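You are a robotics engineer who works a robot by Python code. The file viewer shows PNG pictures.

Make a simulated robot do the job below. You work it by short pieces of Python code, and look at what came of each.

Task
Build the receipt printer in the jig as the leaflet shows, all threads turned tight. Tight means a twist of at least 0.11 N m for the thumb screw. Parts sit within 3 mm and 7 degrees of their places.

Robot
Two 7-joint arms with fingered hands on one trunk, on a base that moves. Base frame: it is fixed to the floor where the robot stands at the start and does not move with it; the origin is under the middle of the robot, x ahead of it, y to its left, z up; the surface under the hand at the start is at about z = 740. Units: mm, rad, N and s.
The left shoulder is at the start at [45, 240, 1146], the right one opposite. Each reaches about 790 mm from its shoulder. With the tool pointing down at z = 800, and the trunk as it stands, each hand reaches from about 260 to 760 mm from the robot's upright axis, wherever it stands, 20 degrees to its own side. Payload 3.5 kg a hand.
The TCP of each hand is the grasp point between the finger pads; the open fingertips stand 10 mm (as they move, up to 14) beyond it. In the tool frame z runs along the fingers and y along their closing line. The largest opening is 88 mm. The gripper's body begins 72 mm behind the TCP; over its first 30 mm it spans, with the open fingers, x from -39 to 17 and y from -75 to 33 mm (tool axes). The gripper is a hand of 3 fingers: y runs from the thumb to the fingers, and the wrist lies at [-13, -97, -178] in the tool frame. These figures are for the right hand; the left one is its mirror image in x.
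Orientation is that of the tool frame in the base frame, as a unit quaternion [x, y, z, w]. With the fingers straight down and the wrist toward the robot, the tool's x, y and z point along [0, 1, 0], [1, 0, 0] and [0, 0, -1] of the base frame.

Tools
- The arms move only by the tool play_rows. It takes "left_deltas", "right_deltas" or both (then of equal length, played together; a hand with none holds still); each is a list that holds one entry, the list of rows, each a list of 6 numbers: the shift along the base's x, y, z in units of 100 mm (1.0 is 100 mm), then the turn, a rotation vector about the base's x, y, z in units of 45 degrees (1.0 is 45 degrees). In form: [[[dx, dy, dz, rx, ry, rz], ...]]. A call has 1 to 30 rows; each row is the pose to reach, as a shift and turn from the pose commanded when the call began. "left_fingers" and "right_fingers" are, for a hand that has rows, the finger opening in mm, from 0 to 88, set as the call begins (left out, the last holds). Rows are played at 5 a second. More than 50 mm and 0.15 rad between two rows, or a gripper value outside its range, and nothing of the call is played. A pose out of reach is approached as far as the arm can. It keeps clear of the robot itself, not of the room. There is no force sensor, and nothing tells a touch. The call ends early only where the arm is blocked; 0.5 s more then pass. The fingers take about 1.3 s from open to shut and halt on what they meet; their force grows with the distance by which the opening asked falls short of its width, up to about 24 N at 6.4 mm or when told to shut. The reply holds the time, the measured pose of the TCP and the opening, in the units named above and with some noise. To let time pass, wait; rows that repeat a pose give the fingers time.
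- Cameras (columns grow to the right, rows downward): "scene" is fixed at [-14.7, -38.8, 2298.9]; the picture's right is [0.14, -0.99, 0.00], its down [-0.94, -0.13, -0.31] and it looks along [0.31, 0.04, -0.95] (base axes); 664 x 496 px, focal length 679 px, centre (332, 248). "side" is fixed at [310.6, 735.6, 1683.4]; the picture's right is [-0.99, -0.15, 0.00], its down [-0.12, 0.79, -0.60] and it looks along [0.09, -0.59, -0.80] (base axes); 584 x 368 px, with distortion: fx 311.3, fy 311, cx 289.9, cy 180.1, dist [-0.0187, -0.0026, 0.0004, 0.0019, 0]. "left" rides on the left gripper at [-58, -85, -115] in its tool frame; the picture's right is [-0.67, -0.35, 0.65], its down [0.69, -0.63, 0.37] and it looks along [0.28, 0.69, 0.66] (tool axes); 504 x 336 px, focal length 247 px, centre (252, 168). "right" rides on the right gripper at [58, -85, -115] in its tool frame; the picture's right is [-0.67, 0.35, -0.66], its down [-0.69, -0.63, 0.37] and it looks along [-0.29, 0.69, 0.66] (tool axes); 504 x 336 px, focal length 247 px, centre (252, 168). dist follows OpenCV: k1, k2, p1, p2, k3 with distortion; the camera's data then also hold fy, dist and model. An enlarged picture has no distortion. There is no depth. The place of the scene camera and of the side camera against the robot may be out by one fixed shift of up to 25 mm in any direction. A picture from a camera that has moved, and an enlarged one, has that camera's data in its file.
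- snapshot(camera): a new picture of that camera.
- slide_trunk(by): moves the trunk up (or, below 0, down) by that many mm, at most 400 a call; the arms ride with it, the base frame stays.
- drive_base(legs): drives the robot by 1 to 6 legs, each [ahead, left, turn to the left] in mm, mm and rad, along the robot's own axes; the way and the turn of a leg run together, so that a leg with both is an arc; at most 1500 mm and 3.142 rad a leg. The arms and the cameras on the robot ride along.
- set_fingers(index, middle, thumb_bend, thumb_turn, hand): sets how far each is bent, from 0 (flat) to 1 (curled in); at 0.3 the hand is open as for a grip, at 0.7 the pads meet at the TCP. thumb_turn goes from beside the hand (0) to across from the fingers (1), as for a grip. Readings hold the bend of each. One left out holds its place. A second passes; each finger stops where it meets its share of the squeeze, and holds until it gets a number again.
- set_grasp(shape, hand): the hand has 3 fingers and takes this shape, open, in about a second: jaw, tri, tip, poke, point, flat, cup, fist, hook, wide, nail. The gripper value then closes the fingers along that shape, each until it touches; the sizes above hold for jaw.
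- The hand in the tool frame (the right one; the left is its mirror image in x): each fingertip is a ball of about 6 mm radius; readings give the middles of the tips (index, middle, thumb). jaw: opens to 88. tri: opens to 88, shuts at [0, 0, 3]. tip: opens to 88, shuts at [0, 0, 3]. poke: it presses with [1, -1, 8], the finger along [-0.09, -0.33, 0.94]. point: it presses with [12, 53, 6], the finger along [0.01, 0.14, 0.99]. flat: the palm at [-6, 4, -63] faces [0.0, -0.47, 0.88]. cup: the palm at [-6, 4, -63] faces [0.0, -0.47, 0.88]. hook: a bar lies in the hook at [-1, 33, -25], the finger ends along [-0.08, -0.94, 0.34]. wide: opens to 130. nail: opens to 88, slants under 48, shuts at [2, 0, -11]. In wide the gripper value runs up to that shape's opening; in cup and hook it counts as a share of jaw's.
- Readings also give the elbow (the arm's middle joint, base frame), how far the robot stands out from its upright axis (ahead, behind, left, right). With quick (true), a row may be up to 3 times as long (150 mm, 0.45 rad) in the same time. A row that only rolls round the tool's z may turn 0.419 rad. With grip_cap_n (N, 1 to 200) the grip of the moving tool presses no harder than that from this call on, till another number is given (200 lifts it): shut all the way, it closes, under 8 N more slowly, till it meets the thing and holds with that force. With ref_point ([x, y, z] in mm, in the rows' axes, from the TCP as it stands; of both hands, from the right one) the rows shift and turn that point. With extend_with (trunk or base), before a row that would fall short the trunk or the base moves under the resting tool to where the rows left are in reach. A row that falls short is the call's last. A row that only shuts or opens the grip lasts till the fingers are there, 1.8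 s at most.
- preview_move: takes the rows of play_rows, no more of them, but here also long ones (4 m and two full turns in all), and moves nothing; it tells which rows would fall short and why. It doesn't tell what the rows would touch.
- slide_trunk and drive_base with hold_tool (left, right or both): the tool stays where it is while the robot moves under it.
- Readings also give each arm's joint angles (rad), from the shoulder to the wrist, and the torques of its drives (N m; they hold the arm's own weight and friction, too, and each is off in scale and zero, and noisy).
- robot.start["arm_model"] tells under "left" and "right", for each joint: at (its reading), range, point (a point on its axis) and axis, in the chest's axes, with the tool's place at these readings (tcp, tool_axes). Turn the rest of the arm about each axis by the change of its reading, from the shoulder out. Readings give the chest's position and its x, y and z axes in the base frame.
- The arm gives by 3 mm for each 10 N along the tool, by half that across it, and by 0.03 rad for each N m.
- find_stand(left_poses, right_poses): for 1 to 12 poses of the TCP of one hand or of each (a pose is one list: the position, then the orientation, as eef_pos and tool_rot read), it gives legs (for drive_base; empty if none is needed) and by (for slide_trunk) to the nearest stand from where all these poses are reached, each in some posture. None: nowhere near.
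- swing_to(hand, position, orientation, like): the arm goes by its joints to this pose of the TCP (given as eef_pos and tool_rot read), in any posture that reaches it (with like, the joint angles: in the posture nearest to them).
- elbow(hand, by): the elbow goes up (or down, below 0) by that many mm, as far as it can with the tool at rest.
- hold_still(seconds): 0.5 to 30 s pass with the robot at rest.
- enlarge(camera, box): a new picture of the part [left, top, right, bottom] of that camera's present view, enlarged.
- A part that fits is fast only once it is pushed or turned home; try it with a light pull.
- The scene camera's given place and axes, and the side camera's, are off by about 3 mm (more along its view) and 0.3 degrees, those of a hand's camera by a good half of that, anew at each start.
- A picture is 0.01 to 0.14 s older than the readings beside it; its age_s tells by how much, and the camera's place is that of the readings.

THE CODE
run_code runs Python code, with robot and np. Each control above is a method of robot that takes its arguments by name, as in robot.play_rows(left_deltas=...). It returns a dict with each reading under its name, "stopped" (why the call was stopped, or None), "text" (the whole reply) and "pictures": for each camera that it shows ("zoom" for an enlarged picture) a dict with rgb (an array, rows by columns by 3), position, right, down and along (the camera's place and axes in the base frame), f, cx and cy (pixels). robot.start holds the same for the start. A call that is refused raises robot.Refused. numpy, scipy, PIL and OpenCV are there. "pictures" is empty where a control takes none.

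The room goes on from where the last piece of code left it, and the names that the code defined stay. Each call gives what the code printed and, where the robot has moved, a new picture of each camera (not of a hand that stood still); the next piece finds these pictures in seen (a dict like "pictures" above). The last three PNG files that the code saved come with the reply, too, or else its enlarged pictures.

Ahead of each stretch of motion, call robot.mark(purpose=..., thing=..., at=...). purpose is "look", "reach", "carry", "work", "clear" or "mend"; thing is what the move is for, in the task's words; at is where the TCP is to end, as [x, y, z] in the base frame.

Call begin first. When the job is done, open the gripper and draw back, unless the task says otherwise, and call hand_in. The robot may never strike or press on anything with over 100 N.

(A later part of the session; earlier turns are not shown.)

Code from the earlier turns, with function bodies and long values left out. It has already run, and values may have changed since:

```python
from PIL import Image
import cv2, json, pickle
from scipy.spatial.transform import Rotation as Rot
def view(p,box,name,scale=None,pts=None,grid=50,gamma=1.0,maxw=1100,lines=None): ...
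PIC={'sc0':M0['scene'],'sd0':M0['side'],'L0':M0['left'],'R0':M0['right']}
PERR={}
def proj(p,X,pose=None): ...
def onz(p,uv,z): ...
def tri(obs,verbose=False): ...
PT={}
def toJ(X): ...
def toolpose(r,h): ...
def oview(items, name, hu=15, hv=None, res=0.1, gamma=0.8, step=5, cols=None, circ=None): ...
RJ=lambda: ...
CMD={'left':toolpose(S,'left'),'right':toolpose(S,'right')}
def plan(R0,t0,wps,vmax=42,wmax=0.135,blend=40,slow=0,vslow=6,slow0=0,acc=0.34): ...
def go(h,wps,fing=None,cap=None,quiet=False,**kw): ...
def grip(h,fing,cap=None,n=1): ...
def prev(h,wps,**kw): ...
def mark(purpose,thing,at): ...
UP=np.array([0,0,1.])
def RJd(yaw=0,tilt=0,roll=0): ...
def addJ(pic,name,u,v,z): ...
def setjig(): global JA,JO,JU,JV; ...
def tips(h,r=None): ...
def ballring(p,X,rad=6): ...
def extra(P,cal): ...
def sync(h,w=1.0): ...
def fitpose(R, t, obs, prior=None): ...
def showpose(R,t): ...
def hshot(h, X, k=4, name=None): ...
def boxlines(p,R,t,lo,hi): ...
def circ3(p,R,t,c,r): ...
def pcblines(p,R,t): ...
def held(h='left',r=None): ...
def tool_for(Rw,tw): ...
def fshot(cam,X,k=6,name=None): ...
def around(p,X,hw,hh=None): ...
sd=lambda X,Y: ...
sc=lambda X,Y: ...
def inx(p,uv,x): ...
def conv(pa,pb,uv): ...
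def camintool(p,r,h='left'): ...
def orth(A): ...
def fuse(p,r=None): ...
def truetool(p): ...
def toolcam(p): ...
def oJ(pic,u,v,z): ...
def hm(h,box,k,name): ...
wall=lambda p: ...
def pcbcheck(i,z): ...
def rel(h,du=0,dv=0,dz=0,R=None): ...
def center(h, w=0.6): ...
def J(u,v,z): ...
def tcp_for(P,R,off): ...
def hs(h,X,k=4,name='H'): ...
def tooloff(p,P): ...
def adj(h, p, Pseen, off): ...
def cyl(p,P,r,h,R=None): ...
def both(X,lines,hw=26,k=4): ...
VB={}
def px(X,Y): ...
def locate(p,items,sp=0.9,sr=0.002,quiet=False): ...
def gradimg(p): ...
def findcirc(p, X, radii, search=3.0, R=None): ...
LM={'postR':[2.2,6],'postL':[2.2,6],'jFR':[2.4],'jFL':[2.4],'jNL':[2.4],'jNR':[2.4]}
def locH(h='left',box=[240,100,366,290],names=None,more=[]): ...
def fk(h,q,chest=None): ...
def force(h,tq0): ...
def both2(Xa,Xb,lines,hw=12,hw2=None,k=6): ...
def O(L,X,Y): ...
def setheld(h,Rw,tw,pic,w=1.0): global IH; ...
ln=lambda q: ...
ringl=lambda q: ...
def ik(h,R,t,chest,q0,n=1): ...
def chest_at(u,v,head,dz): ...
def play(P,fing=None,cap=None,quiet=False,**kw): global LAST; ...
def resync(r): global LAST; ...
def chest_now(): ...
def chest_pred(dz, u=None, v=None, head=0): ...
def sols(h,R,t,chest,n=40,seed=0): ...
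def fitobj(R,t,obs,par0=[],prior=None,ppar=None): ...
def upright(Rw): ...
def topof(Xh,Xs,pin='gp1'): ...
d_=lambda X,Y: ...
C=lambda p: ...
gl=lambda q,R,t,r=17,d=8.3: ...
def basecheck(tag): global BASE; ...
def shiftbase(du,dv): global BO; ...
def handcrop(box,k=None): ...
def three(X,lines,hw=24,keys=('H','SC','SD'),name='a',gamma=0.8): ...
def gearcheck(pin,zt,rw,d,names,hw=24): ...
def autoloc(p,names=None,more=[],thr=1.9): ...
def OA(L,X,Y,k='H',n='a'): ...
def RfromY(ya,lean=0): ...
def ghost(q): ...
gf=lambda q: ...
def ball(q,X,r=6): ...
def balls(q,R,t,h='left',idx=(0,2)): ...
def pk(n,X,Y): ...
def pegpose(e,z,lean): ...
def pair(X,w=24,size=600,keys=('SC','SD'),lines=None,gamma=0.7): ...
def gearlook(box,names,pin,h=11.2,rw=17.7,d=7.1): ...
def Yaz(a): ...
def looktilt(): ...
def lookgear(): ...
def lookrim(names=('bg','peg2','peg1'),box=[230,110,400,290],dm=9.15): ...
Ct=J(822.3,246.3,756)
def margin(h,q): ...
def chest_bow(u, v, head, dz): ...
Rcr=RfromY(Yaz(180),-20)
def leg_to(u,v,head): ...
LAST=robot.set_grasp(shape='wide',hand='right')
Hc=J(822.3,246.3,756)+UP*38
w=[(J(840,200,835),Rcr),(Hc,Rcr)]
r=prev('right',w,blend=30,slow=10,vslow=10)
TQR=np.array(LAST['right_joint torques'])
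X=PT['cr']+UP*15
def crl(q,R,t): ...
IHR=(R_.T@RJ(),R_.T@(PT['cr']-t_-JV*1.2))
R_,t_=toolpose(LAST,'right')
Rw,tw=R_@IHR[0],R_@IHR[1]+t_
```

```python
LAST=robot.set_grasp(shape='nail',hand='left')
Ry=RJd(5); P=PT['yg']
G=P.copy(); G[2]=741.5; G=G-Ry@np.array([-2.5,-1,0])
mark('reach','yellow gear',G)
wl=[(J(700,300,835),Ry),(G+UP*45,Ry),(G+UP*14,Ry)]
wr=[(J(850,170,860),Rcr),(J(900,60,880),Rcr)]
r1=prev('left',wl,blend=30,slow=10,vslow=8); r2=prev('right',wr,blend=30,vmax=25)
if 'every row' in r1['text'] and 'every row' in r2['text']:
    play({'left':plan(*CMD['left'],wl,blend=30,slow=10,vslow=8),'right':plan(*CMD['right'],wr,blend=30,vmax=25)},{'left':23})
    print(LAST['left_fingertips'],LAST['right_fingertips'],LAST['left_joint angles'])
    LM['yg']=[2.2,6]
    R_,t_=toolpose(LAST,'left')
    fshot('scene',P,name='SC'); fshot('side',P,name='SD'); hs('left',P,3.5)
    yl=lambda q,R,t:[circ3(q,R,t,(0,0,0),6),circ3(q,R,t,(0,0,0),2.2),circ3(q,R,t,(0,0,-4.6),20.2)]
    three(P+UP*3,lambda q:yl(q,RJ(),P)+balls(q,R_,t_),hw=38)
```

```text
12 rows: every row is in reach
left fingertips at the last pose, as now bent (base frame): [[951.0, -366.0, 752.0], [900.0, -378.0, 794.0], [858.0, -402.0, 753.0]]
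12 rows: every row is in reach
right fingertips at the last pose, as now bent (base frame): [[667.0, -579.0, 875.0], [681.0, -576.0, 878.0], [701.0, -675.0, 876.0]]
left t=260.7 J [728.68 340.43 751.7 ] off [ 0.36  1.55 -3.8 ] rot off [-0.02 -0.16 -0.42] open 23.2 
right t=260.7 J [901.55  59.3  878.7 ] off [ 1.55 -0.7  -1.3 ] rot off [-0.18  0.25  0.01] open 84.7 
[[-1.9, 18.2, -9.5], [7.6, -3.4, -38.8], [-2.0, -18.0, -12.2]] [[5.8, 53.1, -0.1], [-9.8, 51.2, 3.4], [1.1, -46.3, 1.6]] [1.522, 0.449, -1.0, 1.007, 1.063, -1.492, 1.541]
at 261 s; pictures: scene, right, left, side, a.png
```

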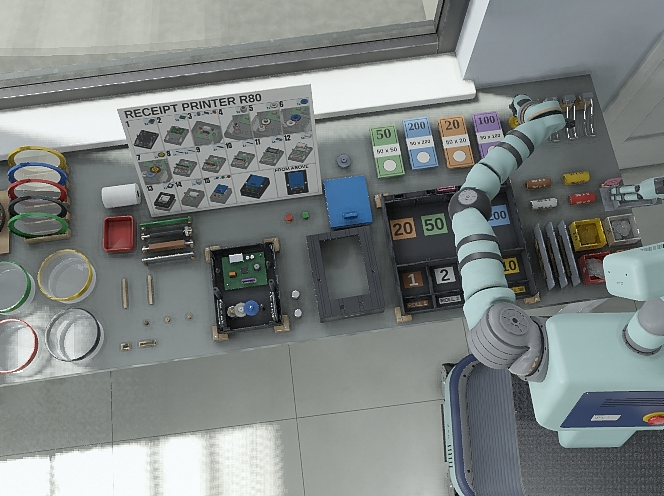

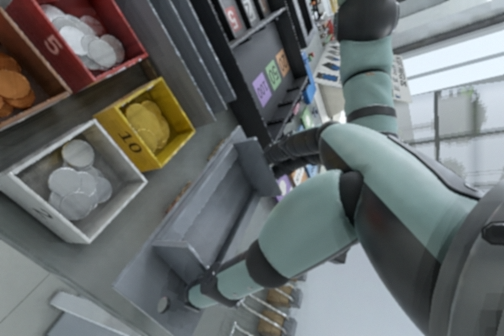

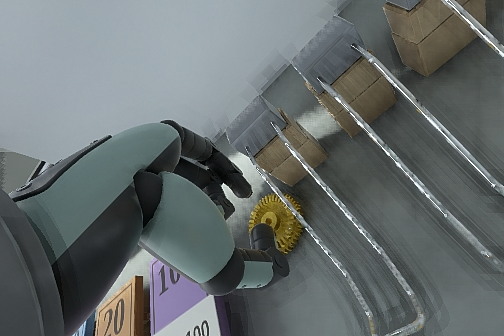

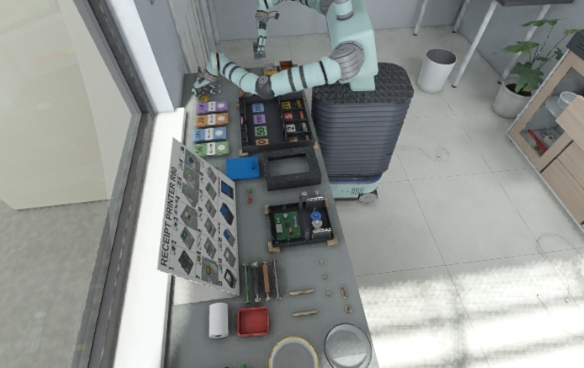

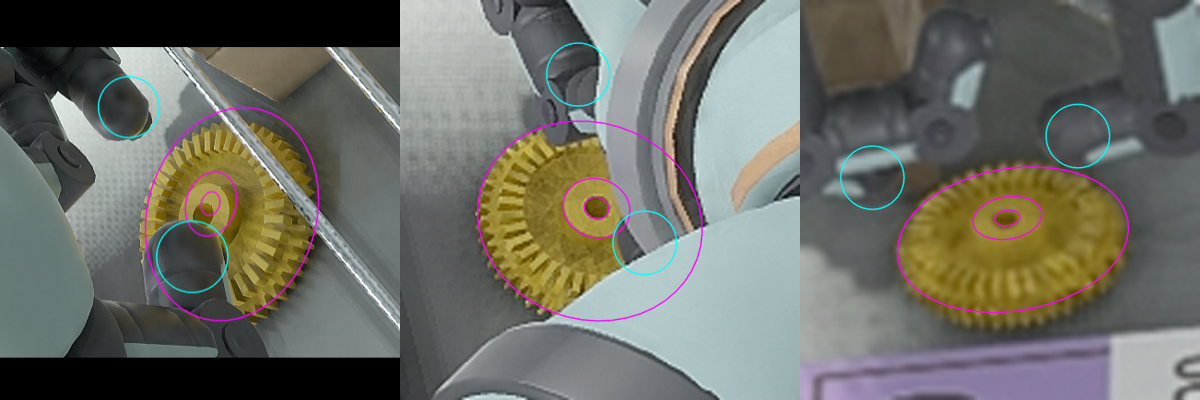

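```python
hm('left',[240,20,490,270],3,'HW')
q=PIC['HW']; s_=view(q,[0,0,q['rgb'].shape[1],q['rgb'].shape[0]],'a',scale=1000/q['rgb'].shape[1],grid=0,gamma=0.7); VB['a']=(0,0,s_)
pair(J(775,350,750),w=55,keys=('SCy','SDy'),gamma=0.9)
```

```text
at 261 s; pictures: a.png, bc.png
```

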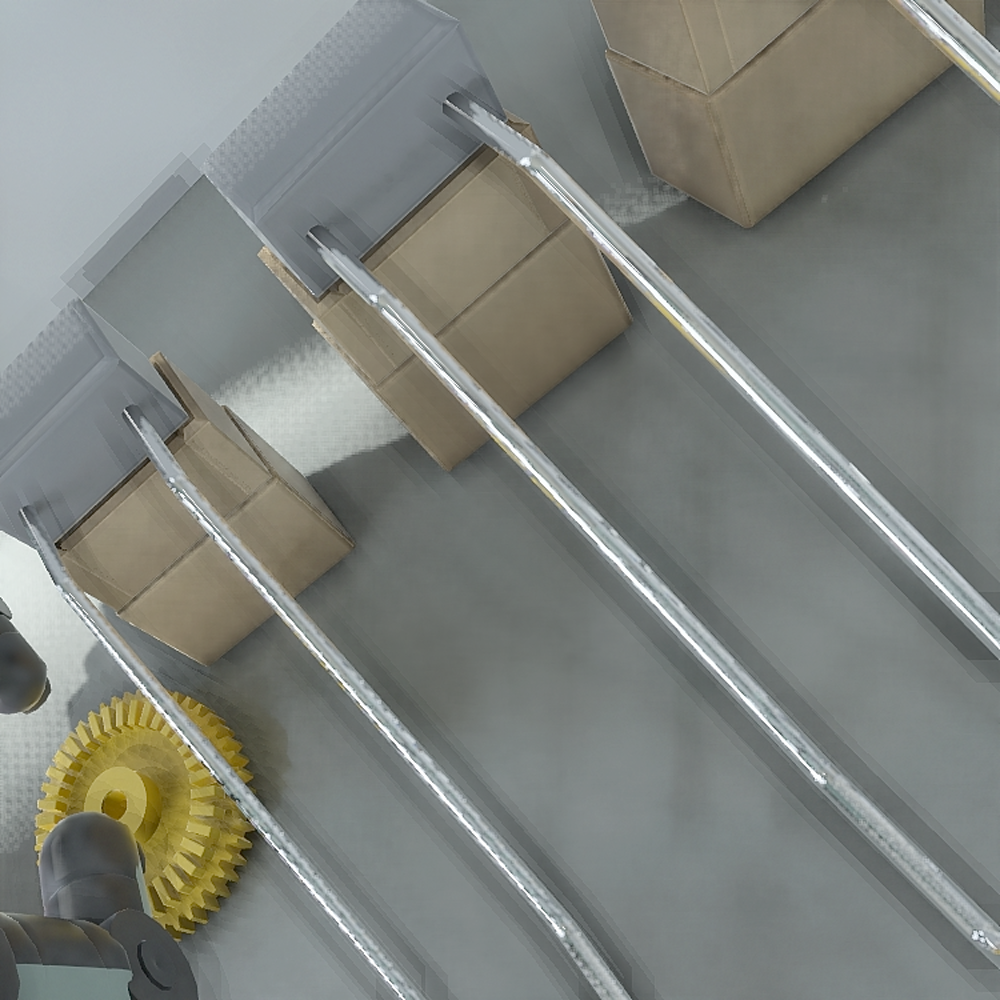

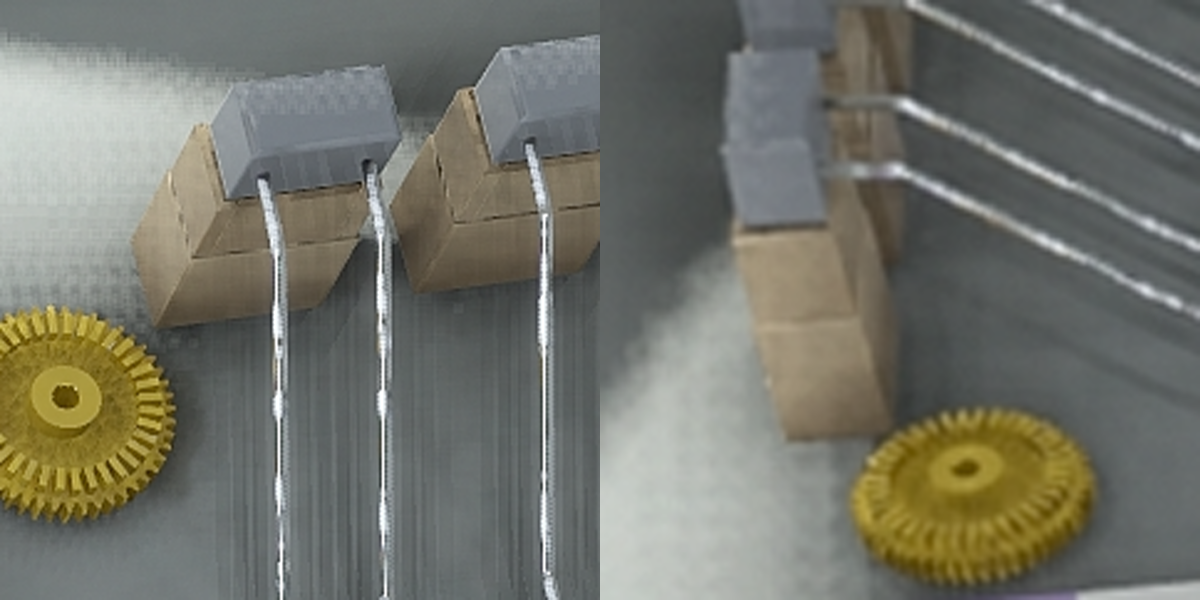

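```python
for n,xy in(('st1L',(157,328)),('st1R',(320,307)),('st2L',(415,293)),('st2R',(578,272))): PT[n]=onz(PIC['SCy'],pk('b',*xy),740.3); print(n,toJ(PT[n]))
PT['yg']=onz(PIC['SCy'],pk('b',66,396),748.6); P=PT['yg']; print(toJ(P))
it=[(PT['st1L'],pk('a',207,665)),(PT['st1R'],pk('a',354,545)),(PT['st2L'],pk('a',449,471)),(PT['st2R'],pk('a',632,322)),(P,pk('a',115,803)),(P,pk('a',115,803))]
e=locate(PIC['HW'],it); PIC['H']['perr']=e
R_,t_=truetool('H'); print('true',toJ(t_),'cmd',toJ(CMD['left'][1]),'hub top in tool',tooloff('H',P),np.degrees(RJ().T@Rot.from_matrix(R_@Ry.T).as_rotvec()))
three(P+UP*3,lambda q:yl(q,RJ(),P)+balls(q,R_,t_),hw=32)
hs('left',P+UP*4,5,name='Z'); q=PIC['Z']; view(q,[0,0,q['rgb'].shape[1],q['rgb'].shape[0]],'z',scale=900/q['rgb'].shape[1],grid=0,gamma=0.7)
```

```text
st1L [753.03 353.13 740.3 ]
st1R [781.98 353.05 740.3 ]
st2L [798.95 353.34 740.3 ]
st2R [827.96 353.26 740.3 ]
[731.22 338.38 748.6 ]
perr [3.07 0.29 0.63] [-0.04 -0.01 -0.05] res [ 0.7 -0.3  0.4  0.1  0.1 -0.4 -0.3  0.1 -0.3  0.1 -0.3  0.1]
true [730.66 341.24 752.68] cmd [728.32 338.88 755.5 ] hub top in tool [-0.33 -2.89  4.08] [-0.06 -0.11 -0.42]
at 261 s; pictures: a.png, z.png
```

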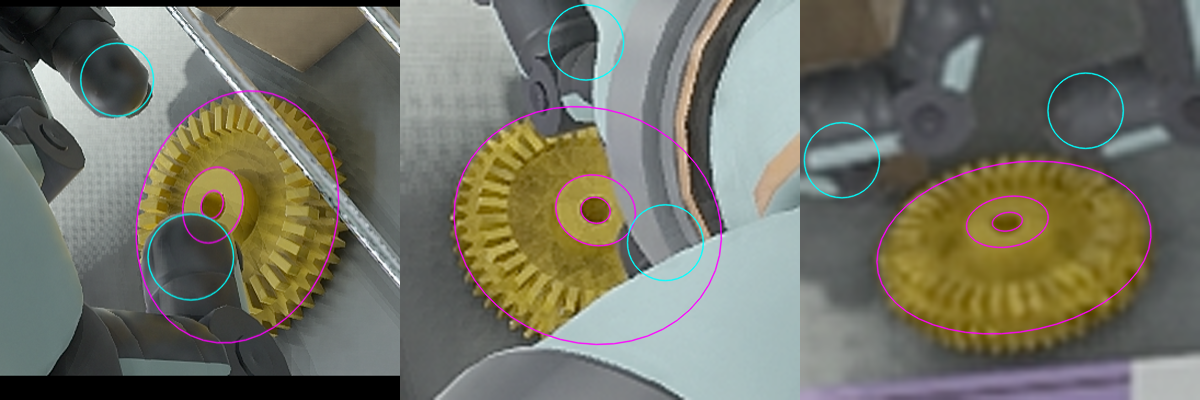

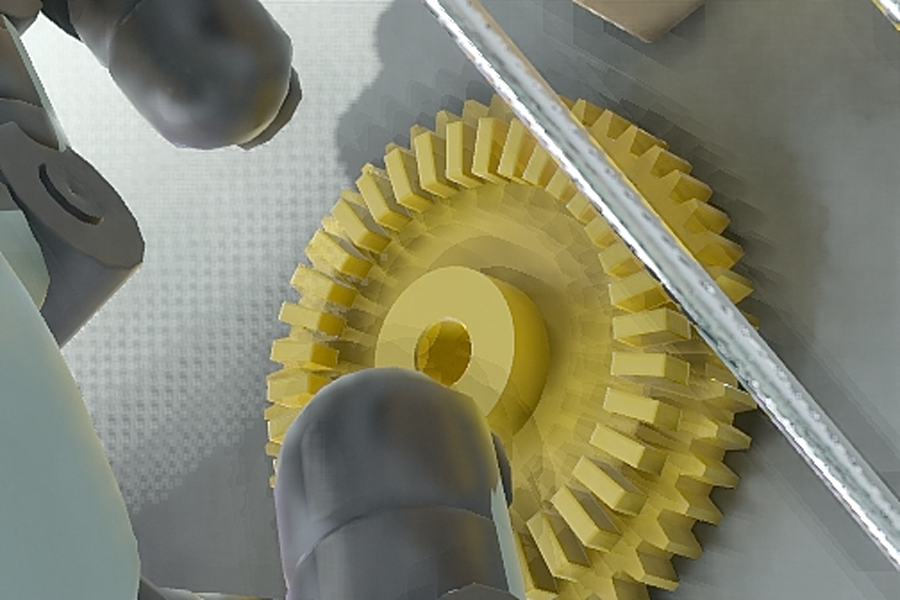

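```python
go('left',[(CMD['left'][1]+R_@np.array([2.6,-1.9,0])-UP*8.5,Ry)],fing=16,vmax=4,acc=1)
TQ0=np.array(LAST['left_joint torques'])
LM['yg']=[2.2,6]
def locY(k=3):
    hm('left',[230,20,490,290],k,'HW'); p=PIC['HW']; p['perr']=PERR.copy()
    it=[]
    for n in('st1L','st1R','st2L','st2R'):
        uv=proj(p,PT[n]); s=2.5*p['f']/np.linalg.norm(PT[n]-p['position']); l,t=int(uv[0]-s),int(uv[1]-s)
    return p
PERR=np.array(e)
hs('left',P+UP*2,4); fshot('scene',P,name='SC'); fshot('side',P,name='SD')
hm('left',[230,20,490,290],3,'HW')
q=PIC['HW']; s_=view(q,[0,0,q['rgb'].shape[1],q['rgb'].shape[0]],'a',scale=1000/q['rgb'].shape[1],grid=0,gamma=0.7); VB['a']=(0,0,s_)
print(LAST['left_fingertips'])
```

```text
left t=262.0 J [726.42 336.72 744.9 ] off [ 0.54 -0.06 -2.1 ] rot off [-0.02 -0.16 -0.42] open 16.1 
[[-1.6, 13.6, -10.5], [6.5, -2.7, -40.0], [-1.3, -14.7, -11.4]]
at 262 s; pictures: scene, left, side, a.png
```

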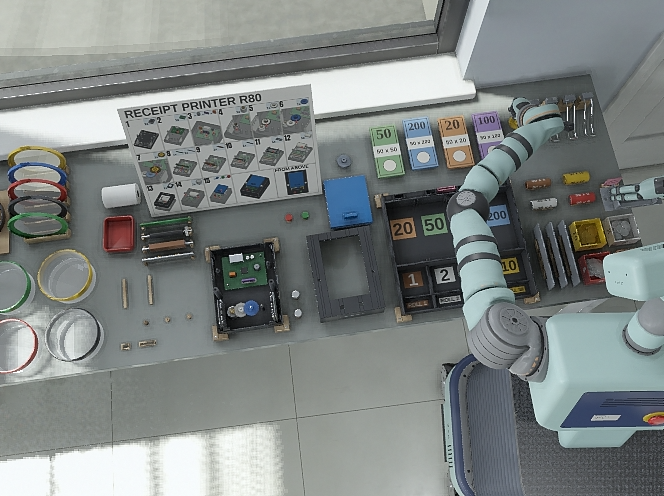

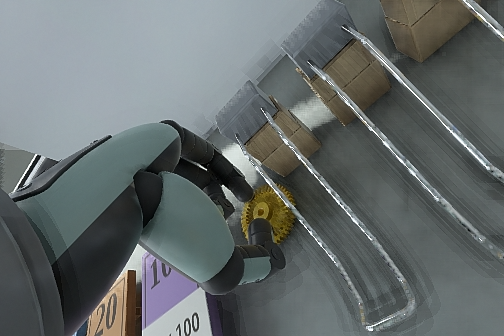

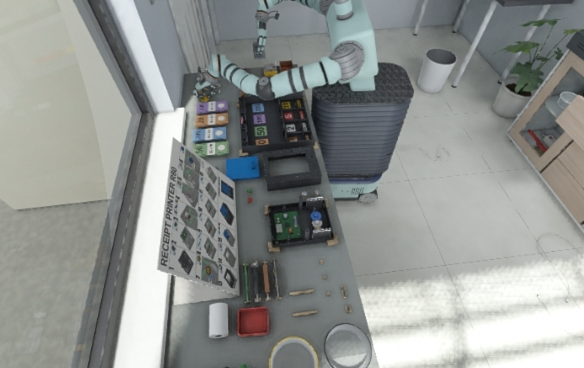

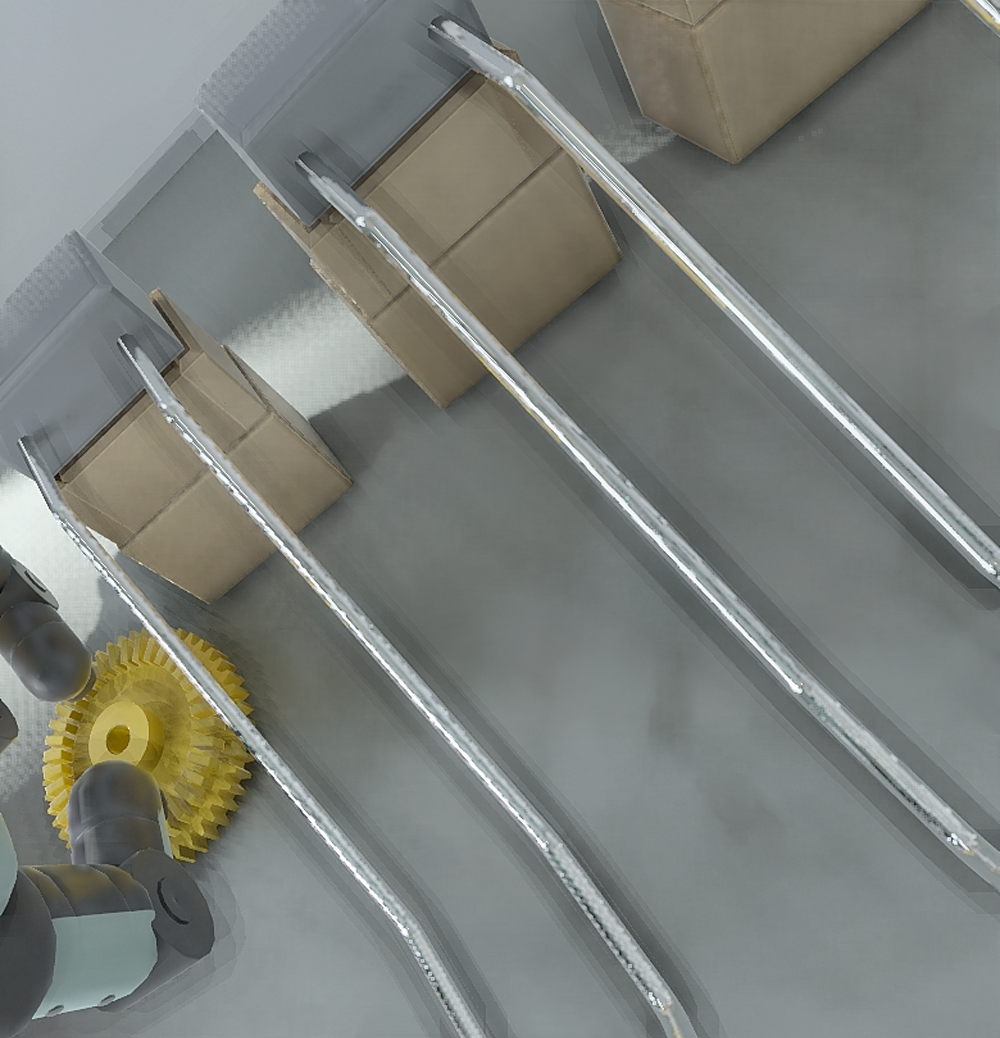

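```python
def locpk(L,hub=None):
    it=[(PT[n],pk('a',*xy)) for n,xy in zip(('st1L','st1R','st2L','st2R'),L)]+([(P,pk('a',*hub))]*2 if hub else [])
    PIC['HW'].pop('perr',None); e=locate(PIC['HW'],it); PIC['H']['perr']=e
    R_,t_=truetool('H'); print('true',toJ(t_),'cmd',toJ(CMD['left'][1]),'hub top in tool',tooloff('H',P)); return R_,t_
R_,t_=locpk([(209,603),(353,482),(444,408),(622,259)],(118,739))
three(P+UP*3,lambda q:yl(q,RJ(),P)+balls(q,R_,t_),hw=26)
```

```text
perr [3.21 0.47 0.25] [-0.    0.04 -0.16] res [ 0.8 -0.2  0.2  0.4  0.2 -0.3 -0.2  0.1 -0.3 -0.  -0.3 -0. ]
true [729.26 337.88 744.98] cmd [725.88 336.78 747.  ] hub top in tool [-2.    0.33 -3.62]
at 262 s; pictures: a.png
```

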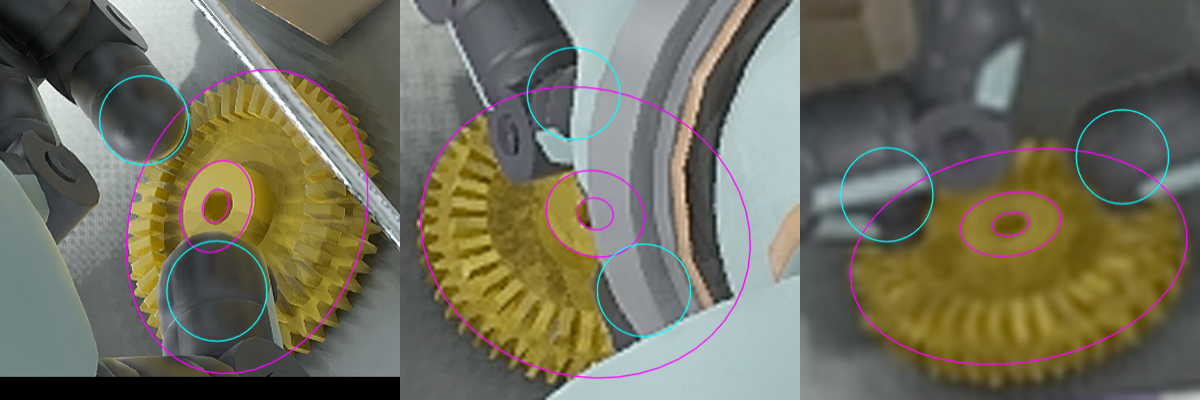

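```python
go('left',[rel('left',du=-0.3,dv=0.8,dz=-5.0)],vmax=3,acc=1); print(force('left',TQ0))
grip('left',0,5,n=5); print(LAST['left_fingertips'],force('left',TQ0),LAST['right_opening'])
hs('left',P+UP*2,4); fshot('scene',P,name='SC'); fshot('side',P,name='SD')
hm('left',[230,20,490,290],3,'HW')
q=PIC['HW']; s_=view(q,[0,0,q['rgb'].shape[1],q['rgb'].shape[0]],'a',scale=1000/q['rgb'].shape[1],grid=0,gamma=0.7); VB['a']=(0,0,s_)
pair(P+UP*3,w=26,lines=lambda q:yl(q,RJ(),P))
```

```text
left t=262.8 J [725.89 339.49 742.7 ] off [0.31 1.91 0.7 ] rot off [-0.02 -0.16 -0.26] open 15.7 
[-0.2  -0.2   0.52]
left t=264.6 J [726.15 339.3  743.2 ] off [0.57 1.73 1.2 ] rot off [-0.02 -0.16 -0.26] open 2.4 
[[-4.3, 5.4, -10.2], [7.2, -3.0, -47.4], [-1.7, -11.5, -11.1]] [ 0.02 -0.17  1.26] 84.8
at 265 s; pictures: scene, left, side, a.png, bc.png
```

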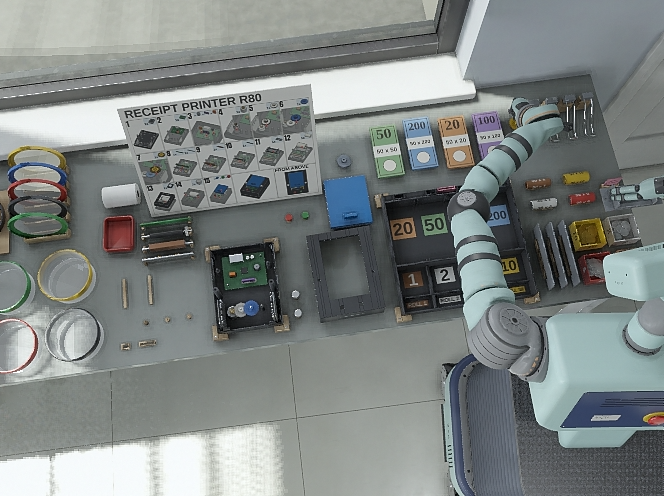

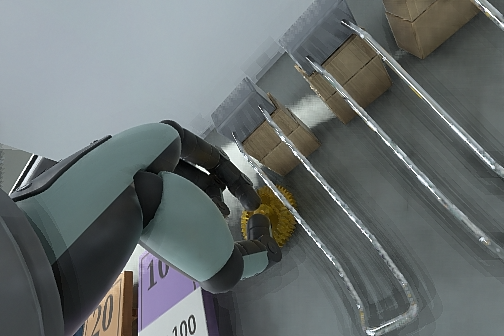

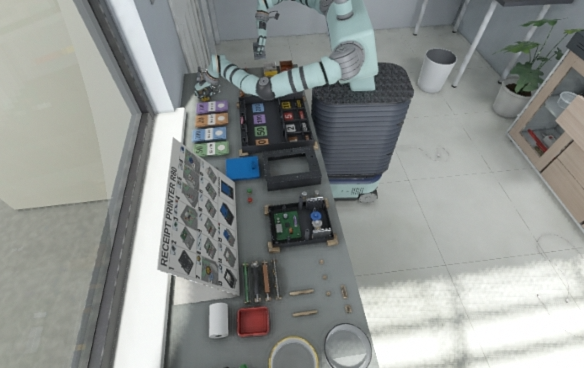

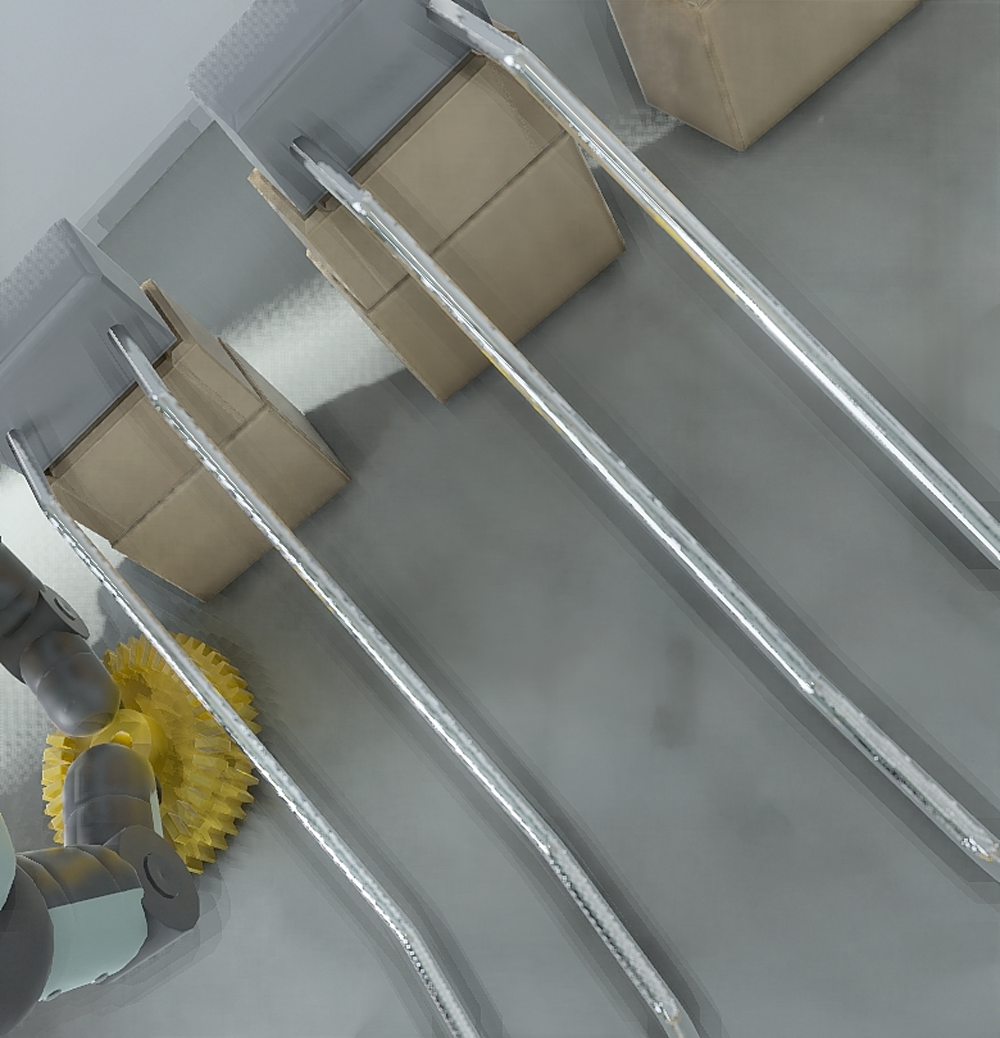

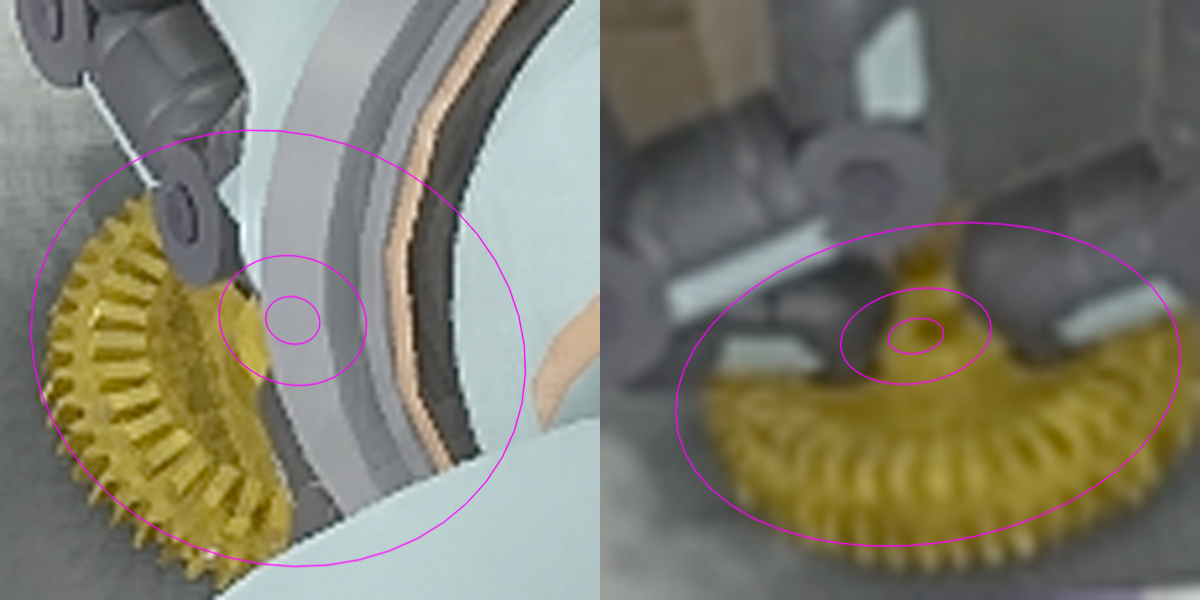

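```python
mark('carry','yellow gear',PT['gp3']+UP*3)
go('left',[rel('left',dz=11)],vmax=5,acc=1); print(LAST['left_fingertips'])
R_,t_=toolpose(LAST,'left'); Pg=t_+R_@np.array([-2.5,-2,-5.5])
hs('left',Pg-UP*3,4); fshot('scene',Pg,name='SC'); fshot('side',Pg,name='SD')
q=PIC['H']; bx=around(q,Pg-UP*3,26*q['f']/np.linalg.norm(Pg-q['position'])); sc_=view(q,bx,'a',scale=900/(bx[2]-bx[0]),grid=0,gamma=0.7); VB['a']=(bx[0],bx[1],sc_)
pair(Pg-UP*2,w=28)
```

```text
left t=265.8 J [727.62 338.97 752.9 ] off [ 2.03  1.39 -0.1 ] rot off [-0.11 -0.23 -0.26] open 2.0 
[[-3.5, 6.1, -8.6], [7.1, -2.1, -48.5], [-1.1, -10.9, -10.7]]
at 266 s; pictures: scene, left, side, a.png, bc.png
```

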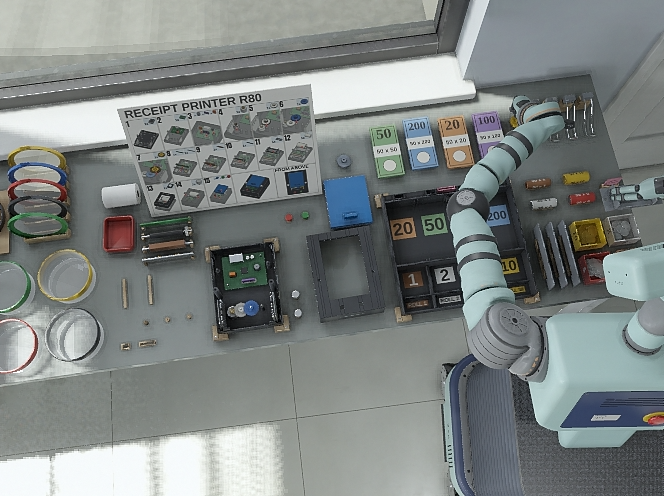

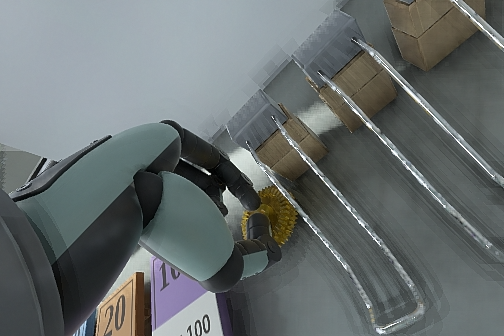

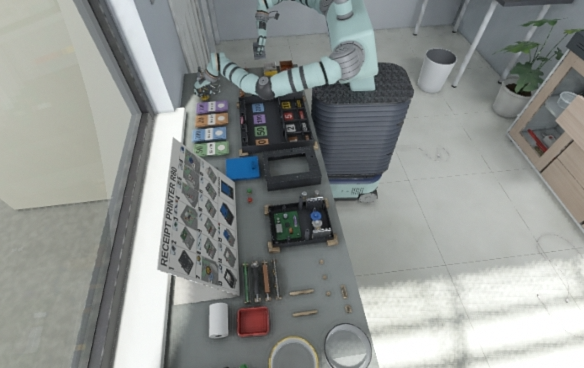

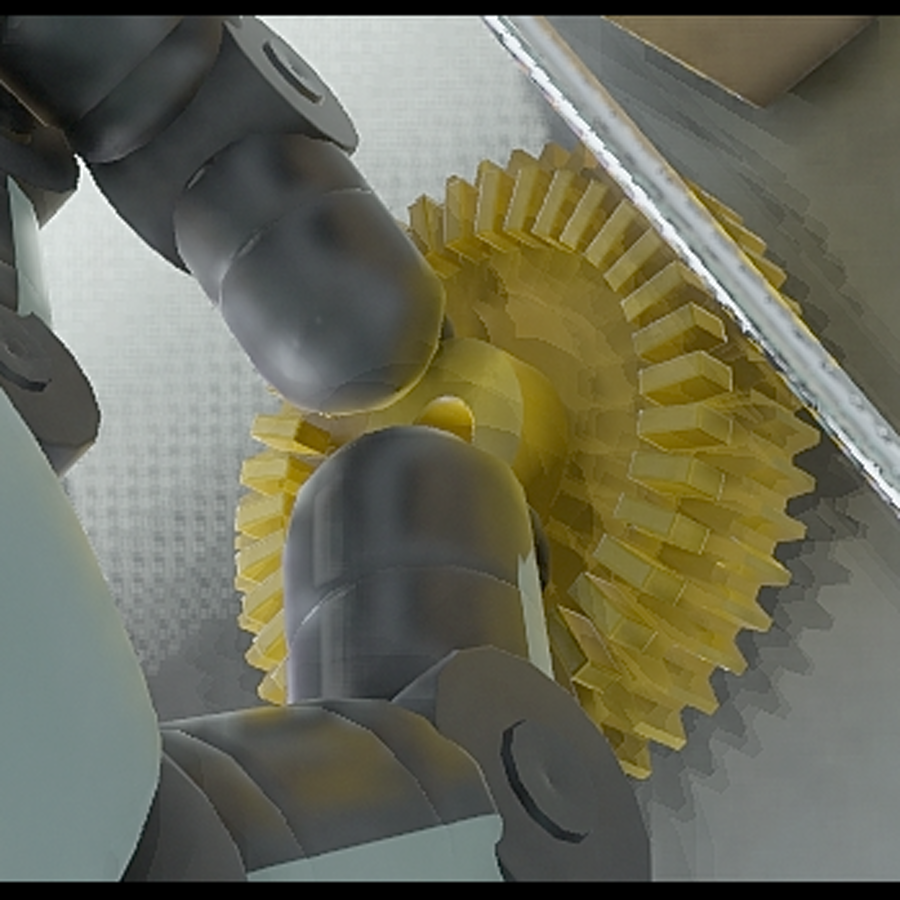

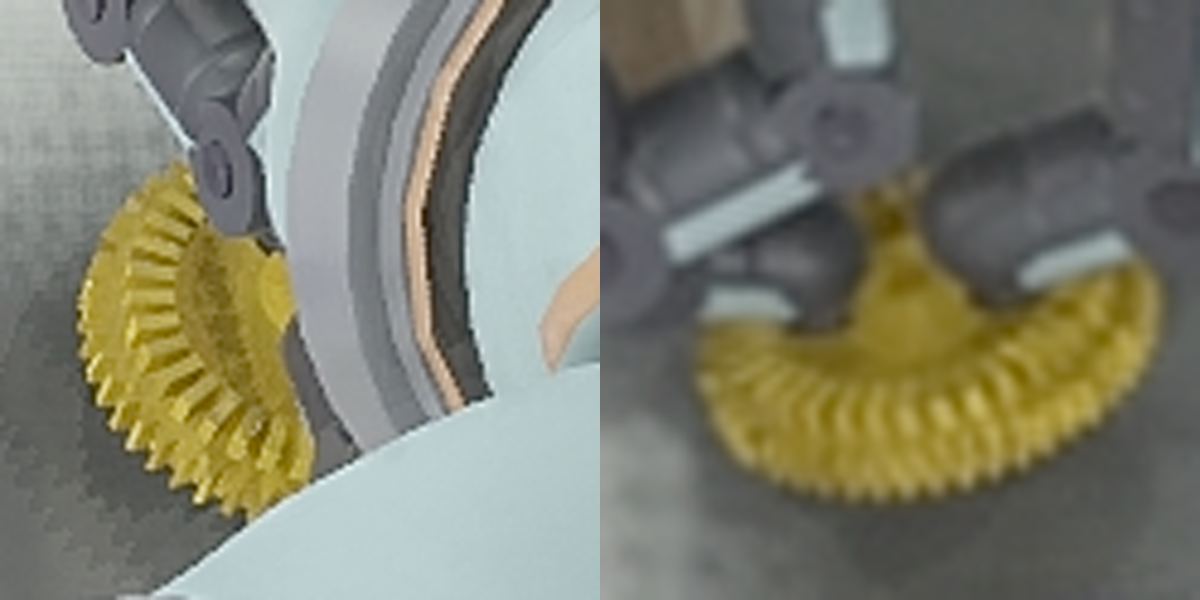

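```python
BOXY=[222,168,312,258]
def handcrop(h='left',box=BOXY):
    q=robot.enlarge(camera=h,box=box)['pictures']['zoom']; return q['rgb'].copy()
A0=handcrop()
LAST=robot.hold_still(seconds=4); print(LAST['left_fingertips'],LAST['left_opening'],LAST['right_fingertips'])
A1=handcrop()
f=lambda a:(255*(cv2.resize(a,None,fx=1.2,fy=1.2,interpolation=cv2.INTER_CUBIC)/255.)**0.7).astype(np.uint8)
Image.fromarray(np.hstack([f(A0),f(A1)])).save('a.png')
```

```text
[[-3.1, 5.9, -9.5], [7.1, -2.1, -48.5], [-3.2, -10.5, -10.8]] 2.9 [[5.0, 51.9, -0.8], [-9.1, 51.2, 2.3], [-0.1, -46.7, 2.1]]
at 270 s; pictures: scene, side, a.png
```

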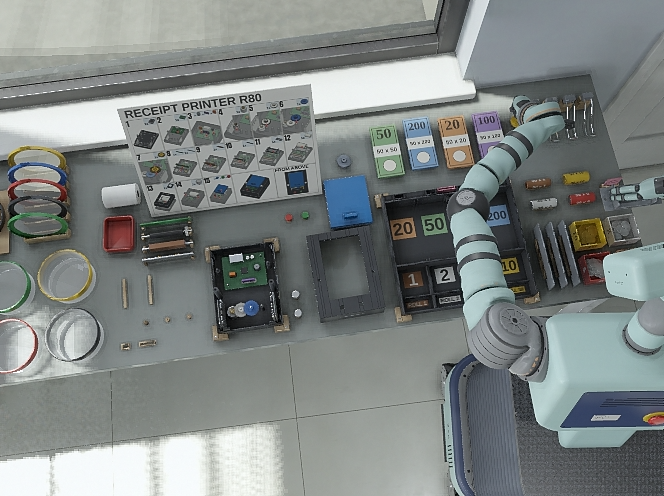

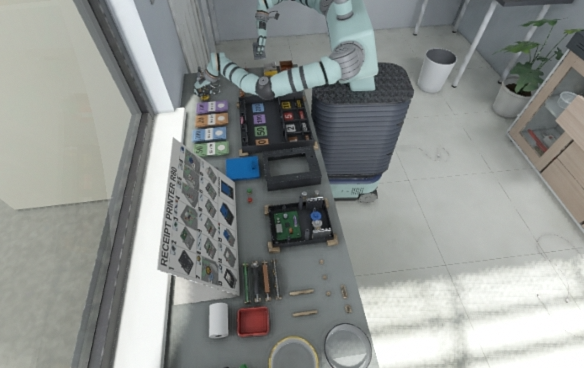

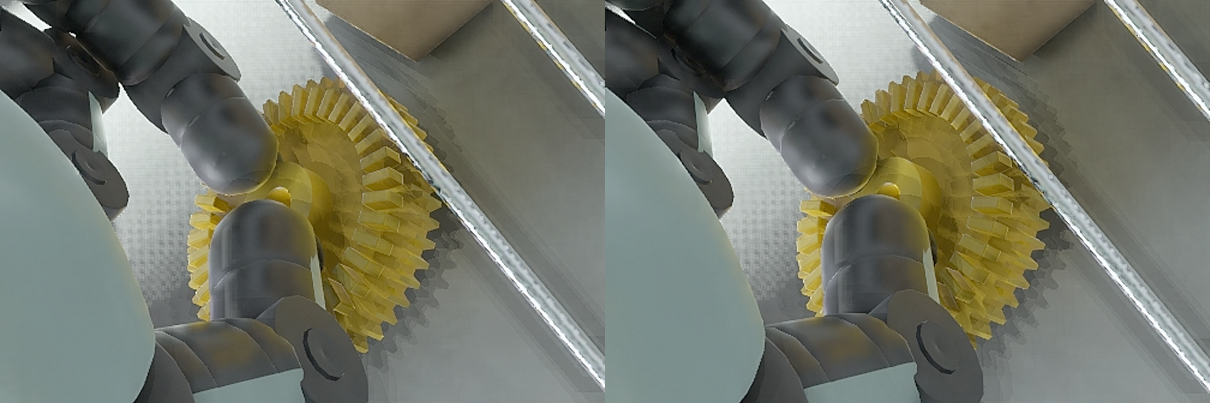

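```python
X=J(686,240,746)
fshot('side',X,name='SD')
pair(X,w=40,keys=('SCw','SD'),gamma=0.9)
hs('left',Pg-UP*3,4)
q=PIC['H']; bx=around(q,Pg-UP*3,26*q['f']/np.linalg.norm(Pg-q['position'])); sc_=view(q,bx,'a',scale=900/(bx[2]-bx[0]),grid=0,gamma=0.7); VB['a']=(bx[0],bx[1],sc_)
```

```text
at 270 s; pictures: bc.png, a.png
```

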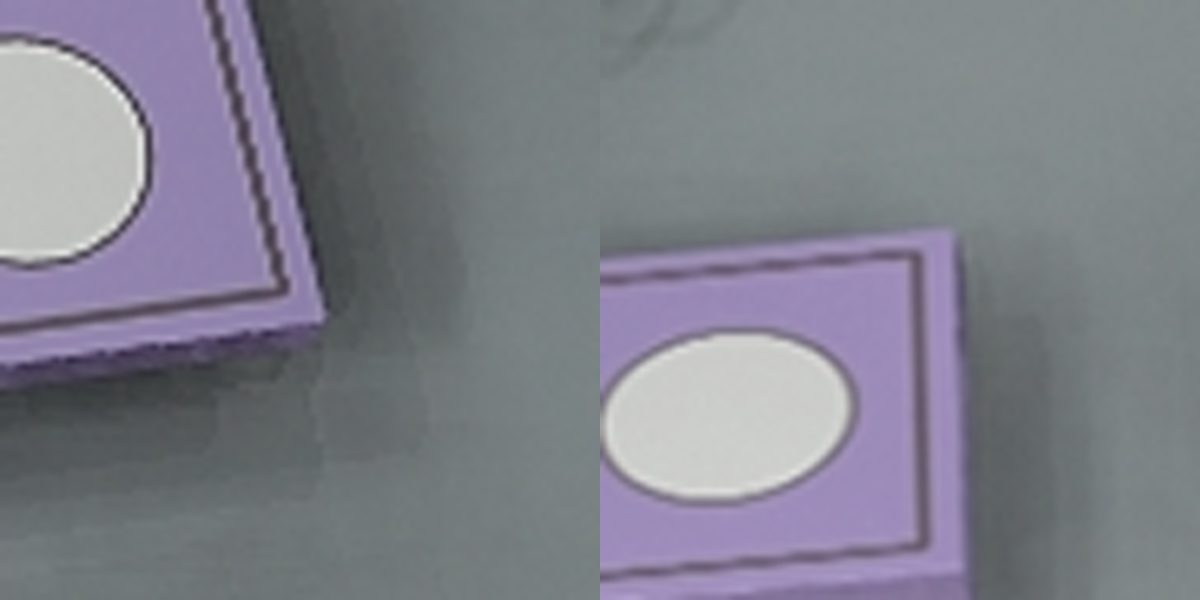

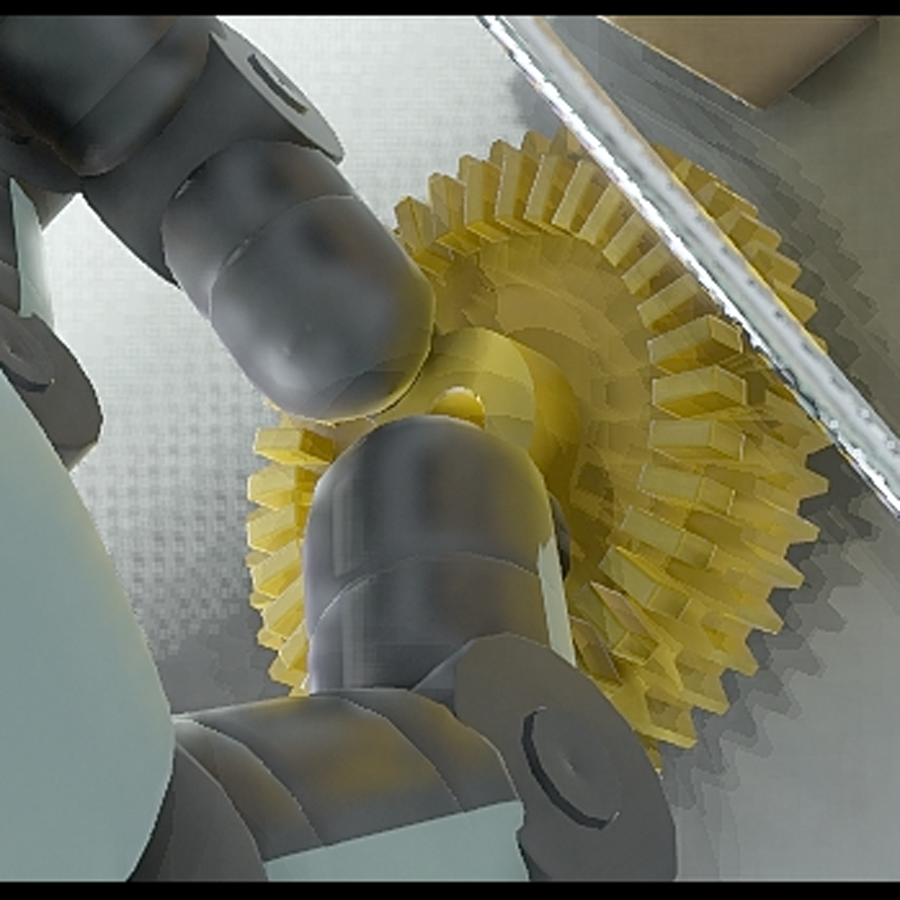

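```python
Bc=tri([('SCw',pk('b',326,318)),('SD',pk('c',355,228))],True); print(toJ(Bc))
zb=Bc[2]-0.6; PT['bun']=onz(PIC['SCw'],pk('b',326,318),zb); print(toJ(PT['bun']))
PT['bunI']=onz(PIC['SCw'],pk('b',285,291),zb); PT['bunC']=onz(PIC['SCw'],pk('b',26,152),zb)
tgt=PT['bun']-JU*6+JV*6
d=tgt-J(733.6,337.6,0); d[2]=0
Rc,tc=CMD['left']; dz=zb-750.3
TQ0=np.array(LAST['left_joint torques'])
mark('carry','yellow gear',tc+d+UP*dz)
go('left',[(tc+UP*7+d*0.1,Rc),(tc+d+UP*7,Rc),(tc+d+UP*(dz+0.5),Rc)],vmax=28,blend=6,slow=6,vslow=4,acc=0.5)
print(LAST['left_fingertips'],force('left',TQ0))
X=tgt+UP*8.3
hs('left',X-UP*4,3.5); fshot('scene',X,name='SC'); fshot('side',X,name='SD')
three(X-UP*4,lambda q:yl(q,RJ(),X) if q['cam']!='left' else [],hw=34)
```

```text
[ 788.34 -370.54  758.63] res [-0.1  0.5 -0.4 -0.2]
[683.61 231.51 758.63]
[683.98 232.19 758.03]
left t=272.5 J [670.42 238.84 759.8 ] off [ 0.46  0.68 -1.43] rot off [-0.11 -0.23 -0.26] open 2.4 
[[-3.2, 4.8, -9.7], [7.1, -2.1, -48.5], [-2.0, -11.1, -10.8]] [ 0.92  0.49 -0.49]
at 272 s; pictures: scene, left, side, a.png
```

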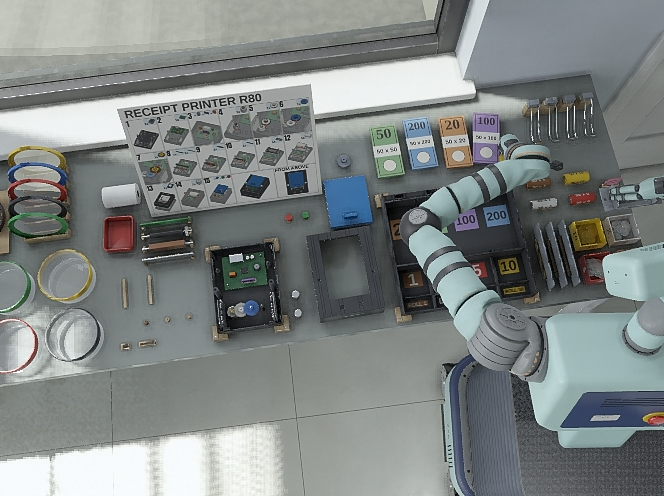

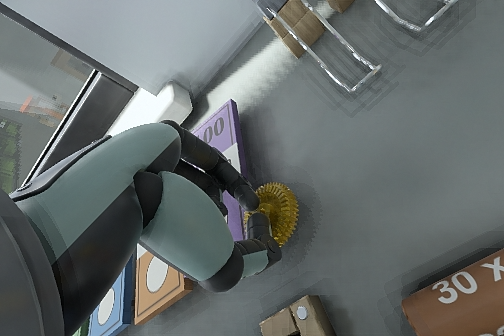

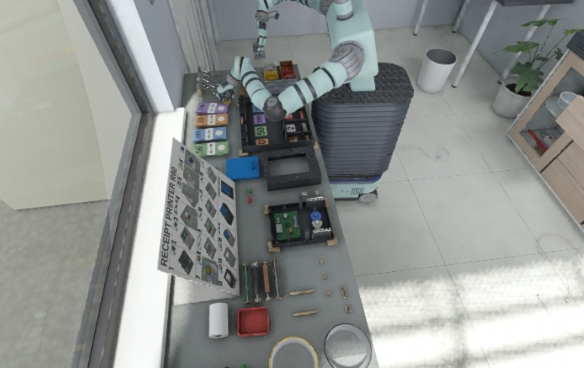

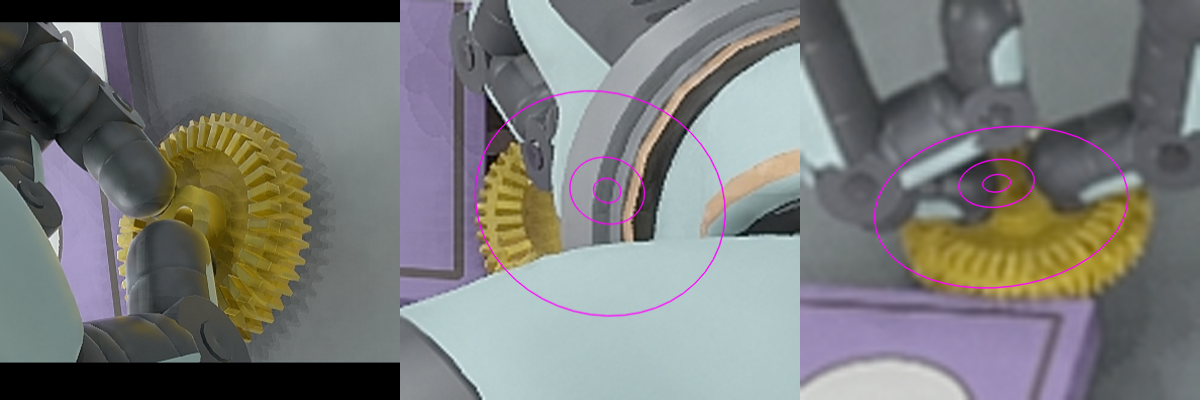

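```python
fshot('scene',J(640,300,755),k=4,name='SC2'); fshot('side',J(640,300,755),k=5,name='SD2')
oview([('SCw',640,300,758),('SC2',640,300,758),('SD2',640,300,758)],'o',hu=75,hv=100,res=0.38,step=20)
hm('left',[130,60,340,336],2.5,'HW'); q=PIC['HW']; s_=view(q,[0,0,q['rgb'].shape[1],q['rgb'].shape[0]],'a',scale=800/q['rgb'].shape[1],grid=0,gamma=0.7); VB['a']=(0,0,s_)
pair(J(660,250,752),w=60,keys=('SC2','SD2'),gamma=0.8)
```

```text
at 272 s; pictures: o.png, a.png, bc.png
```

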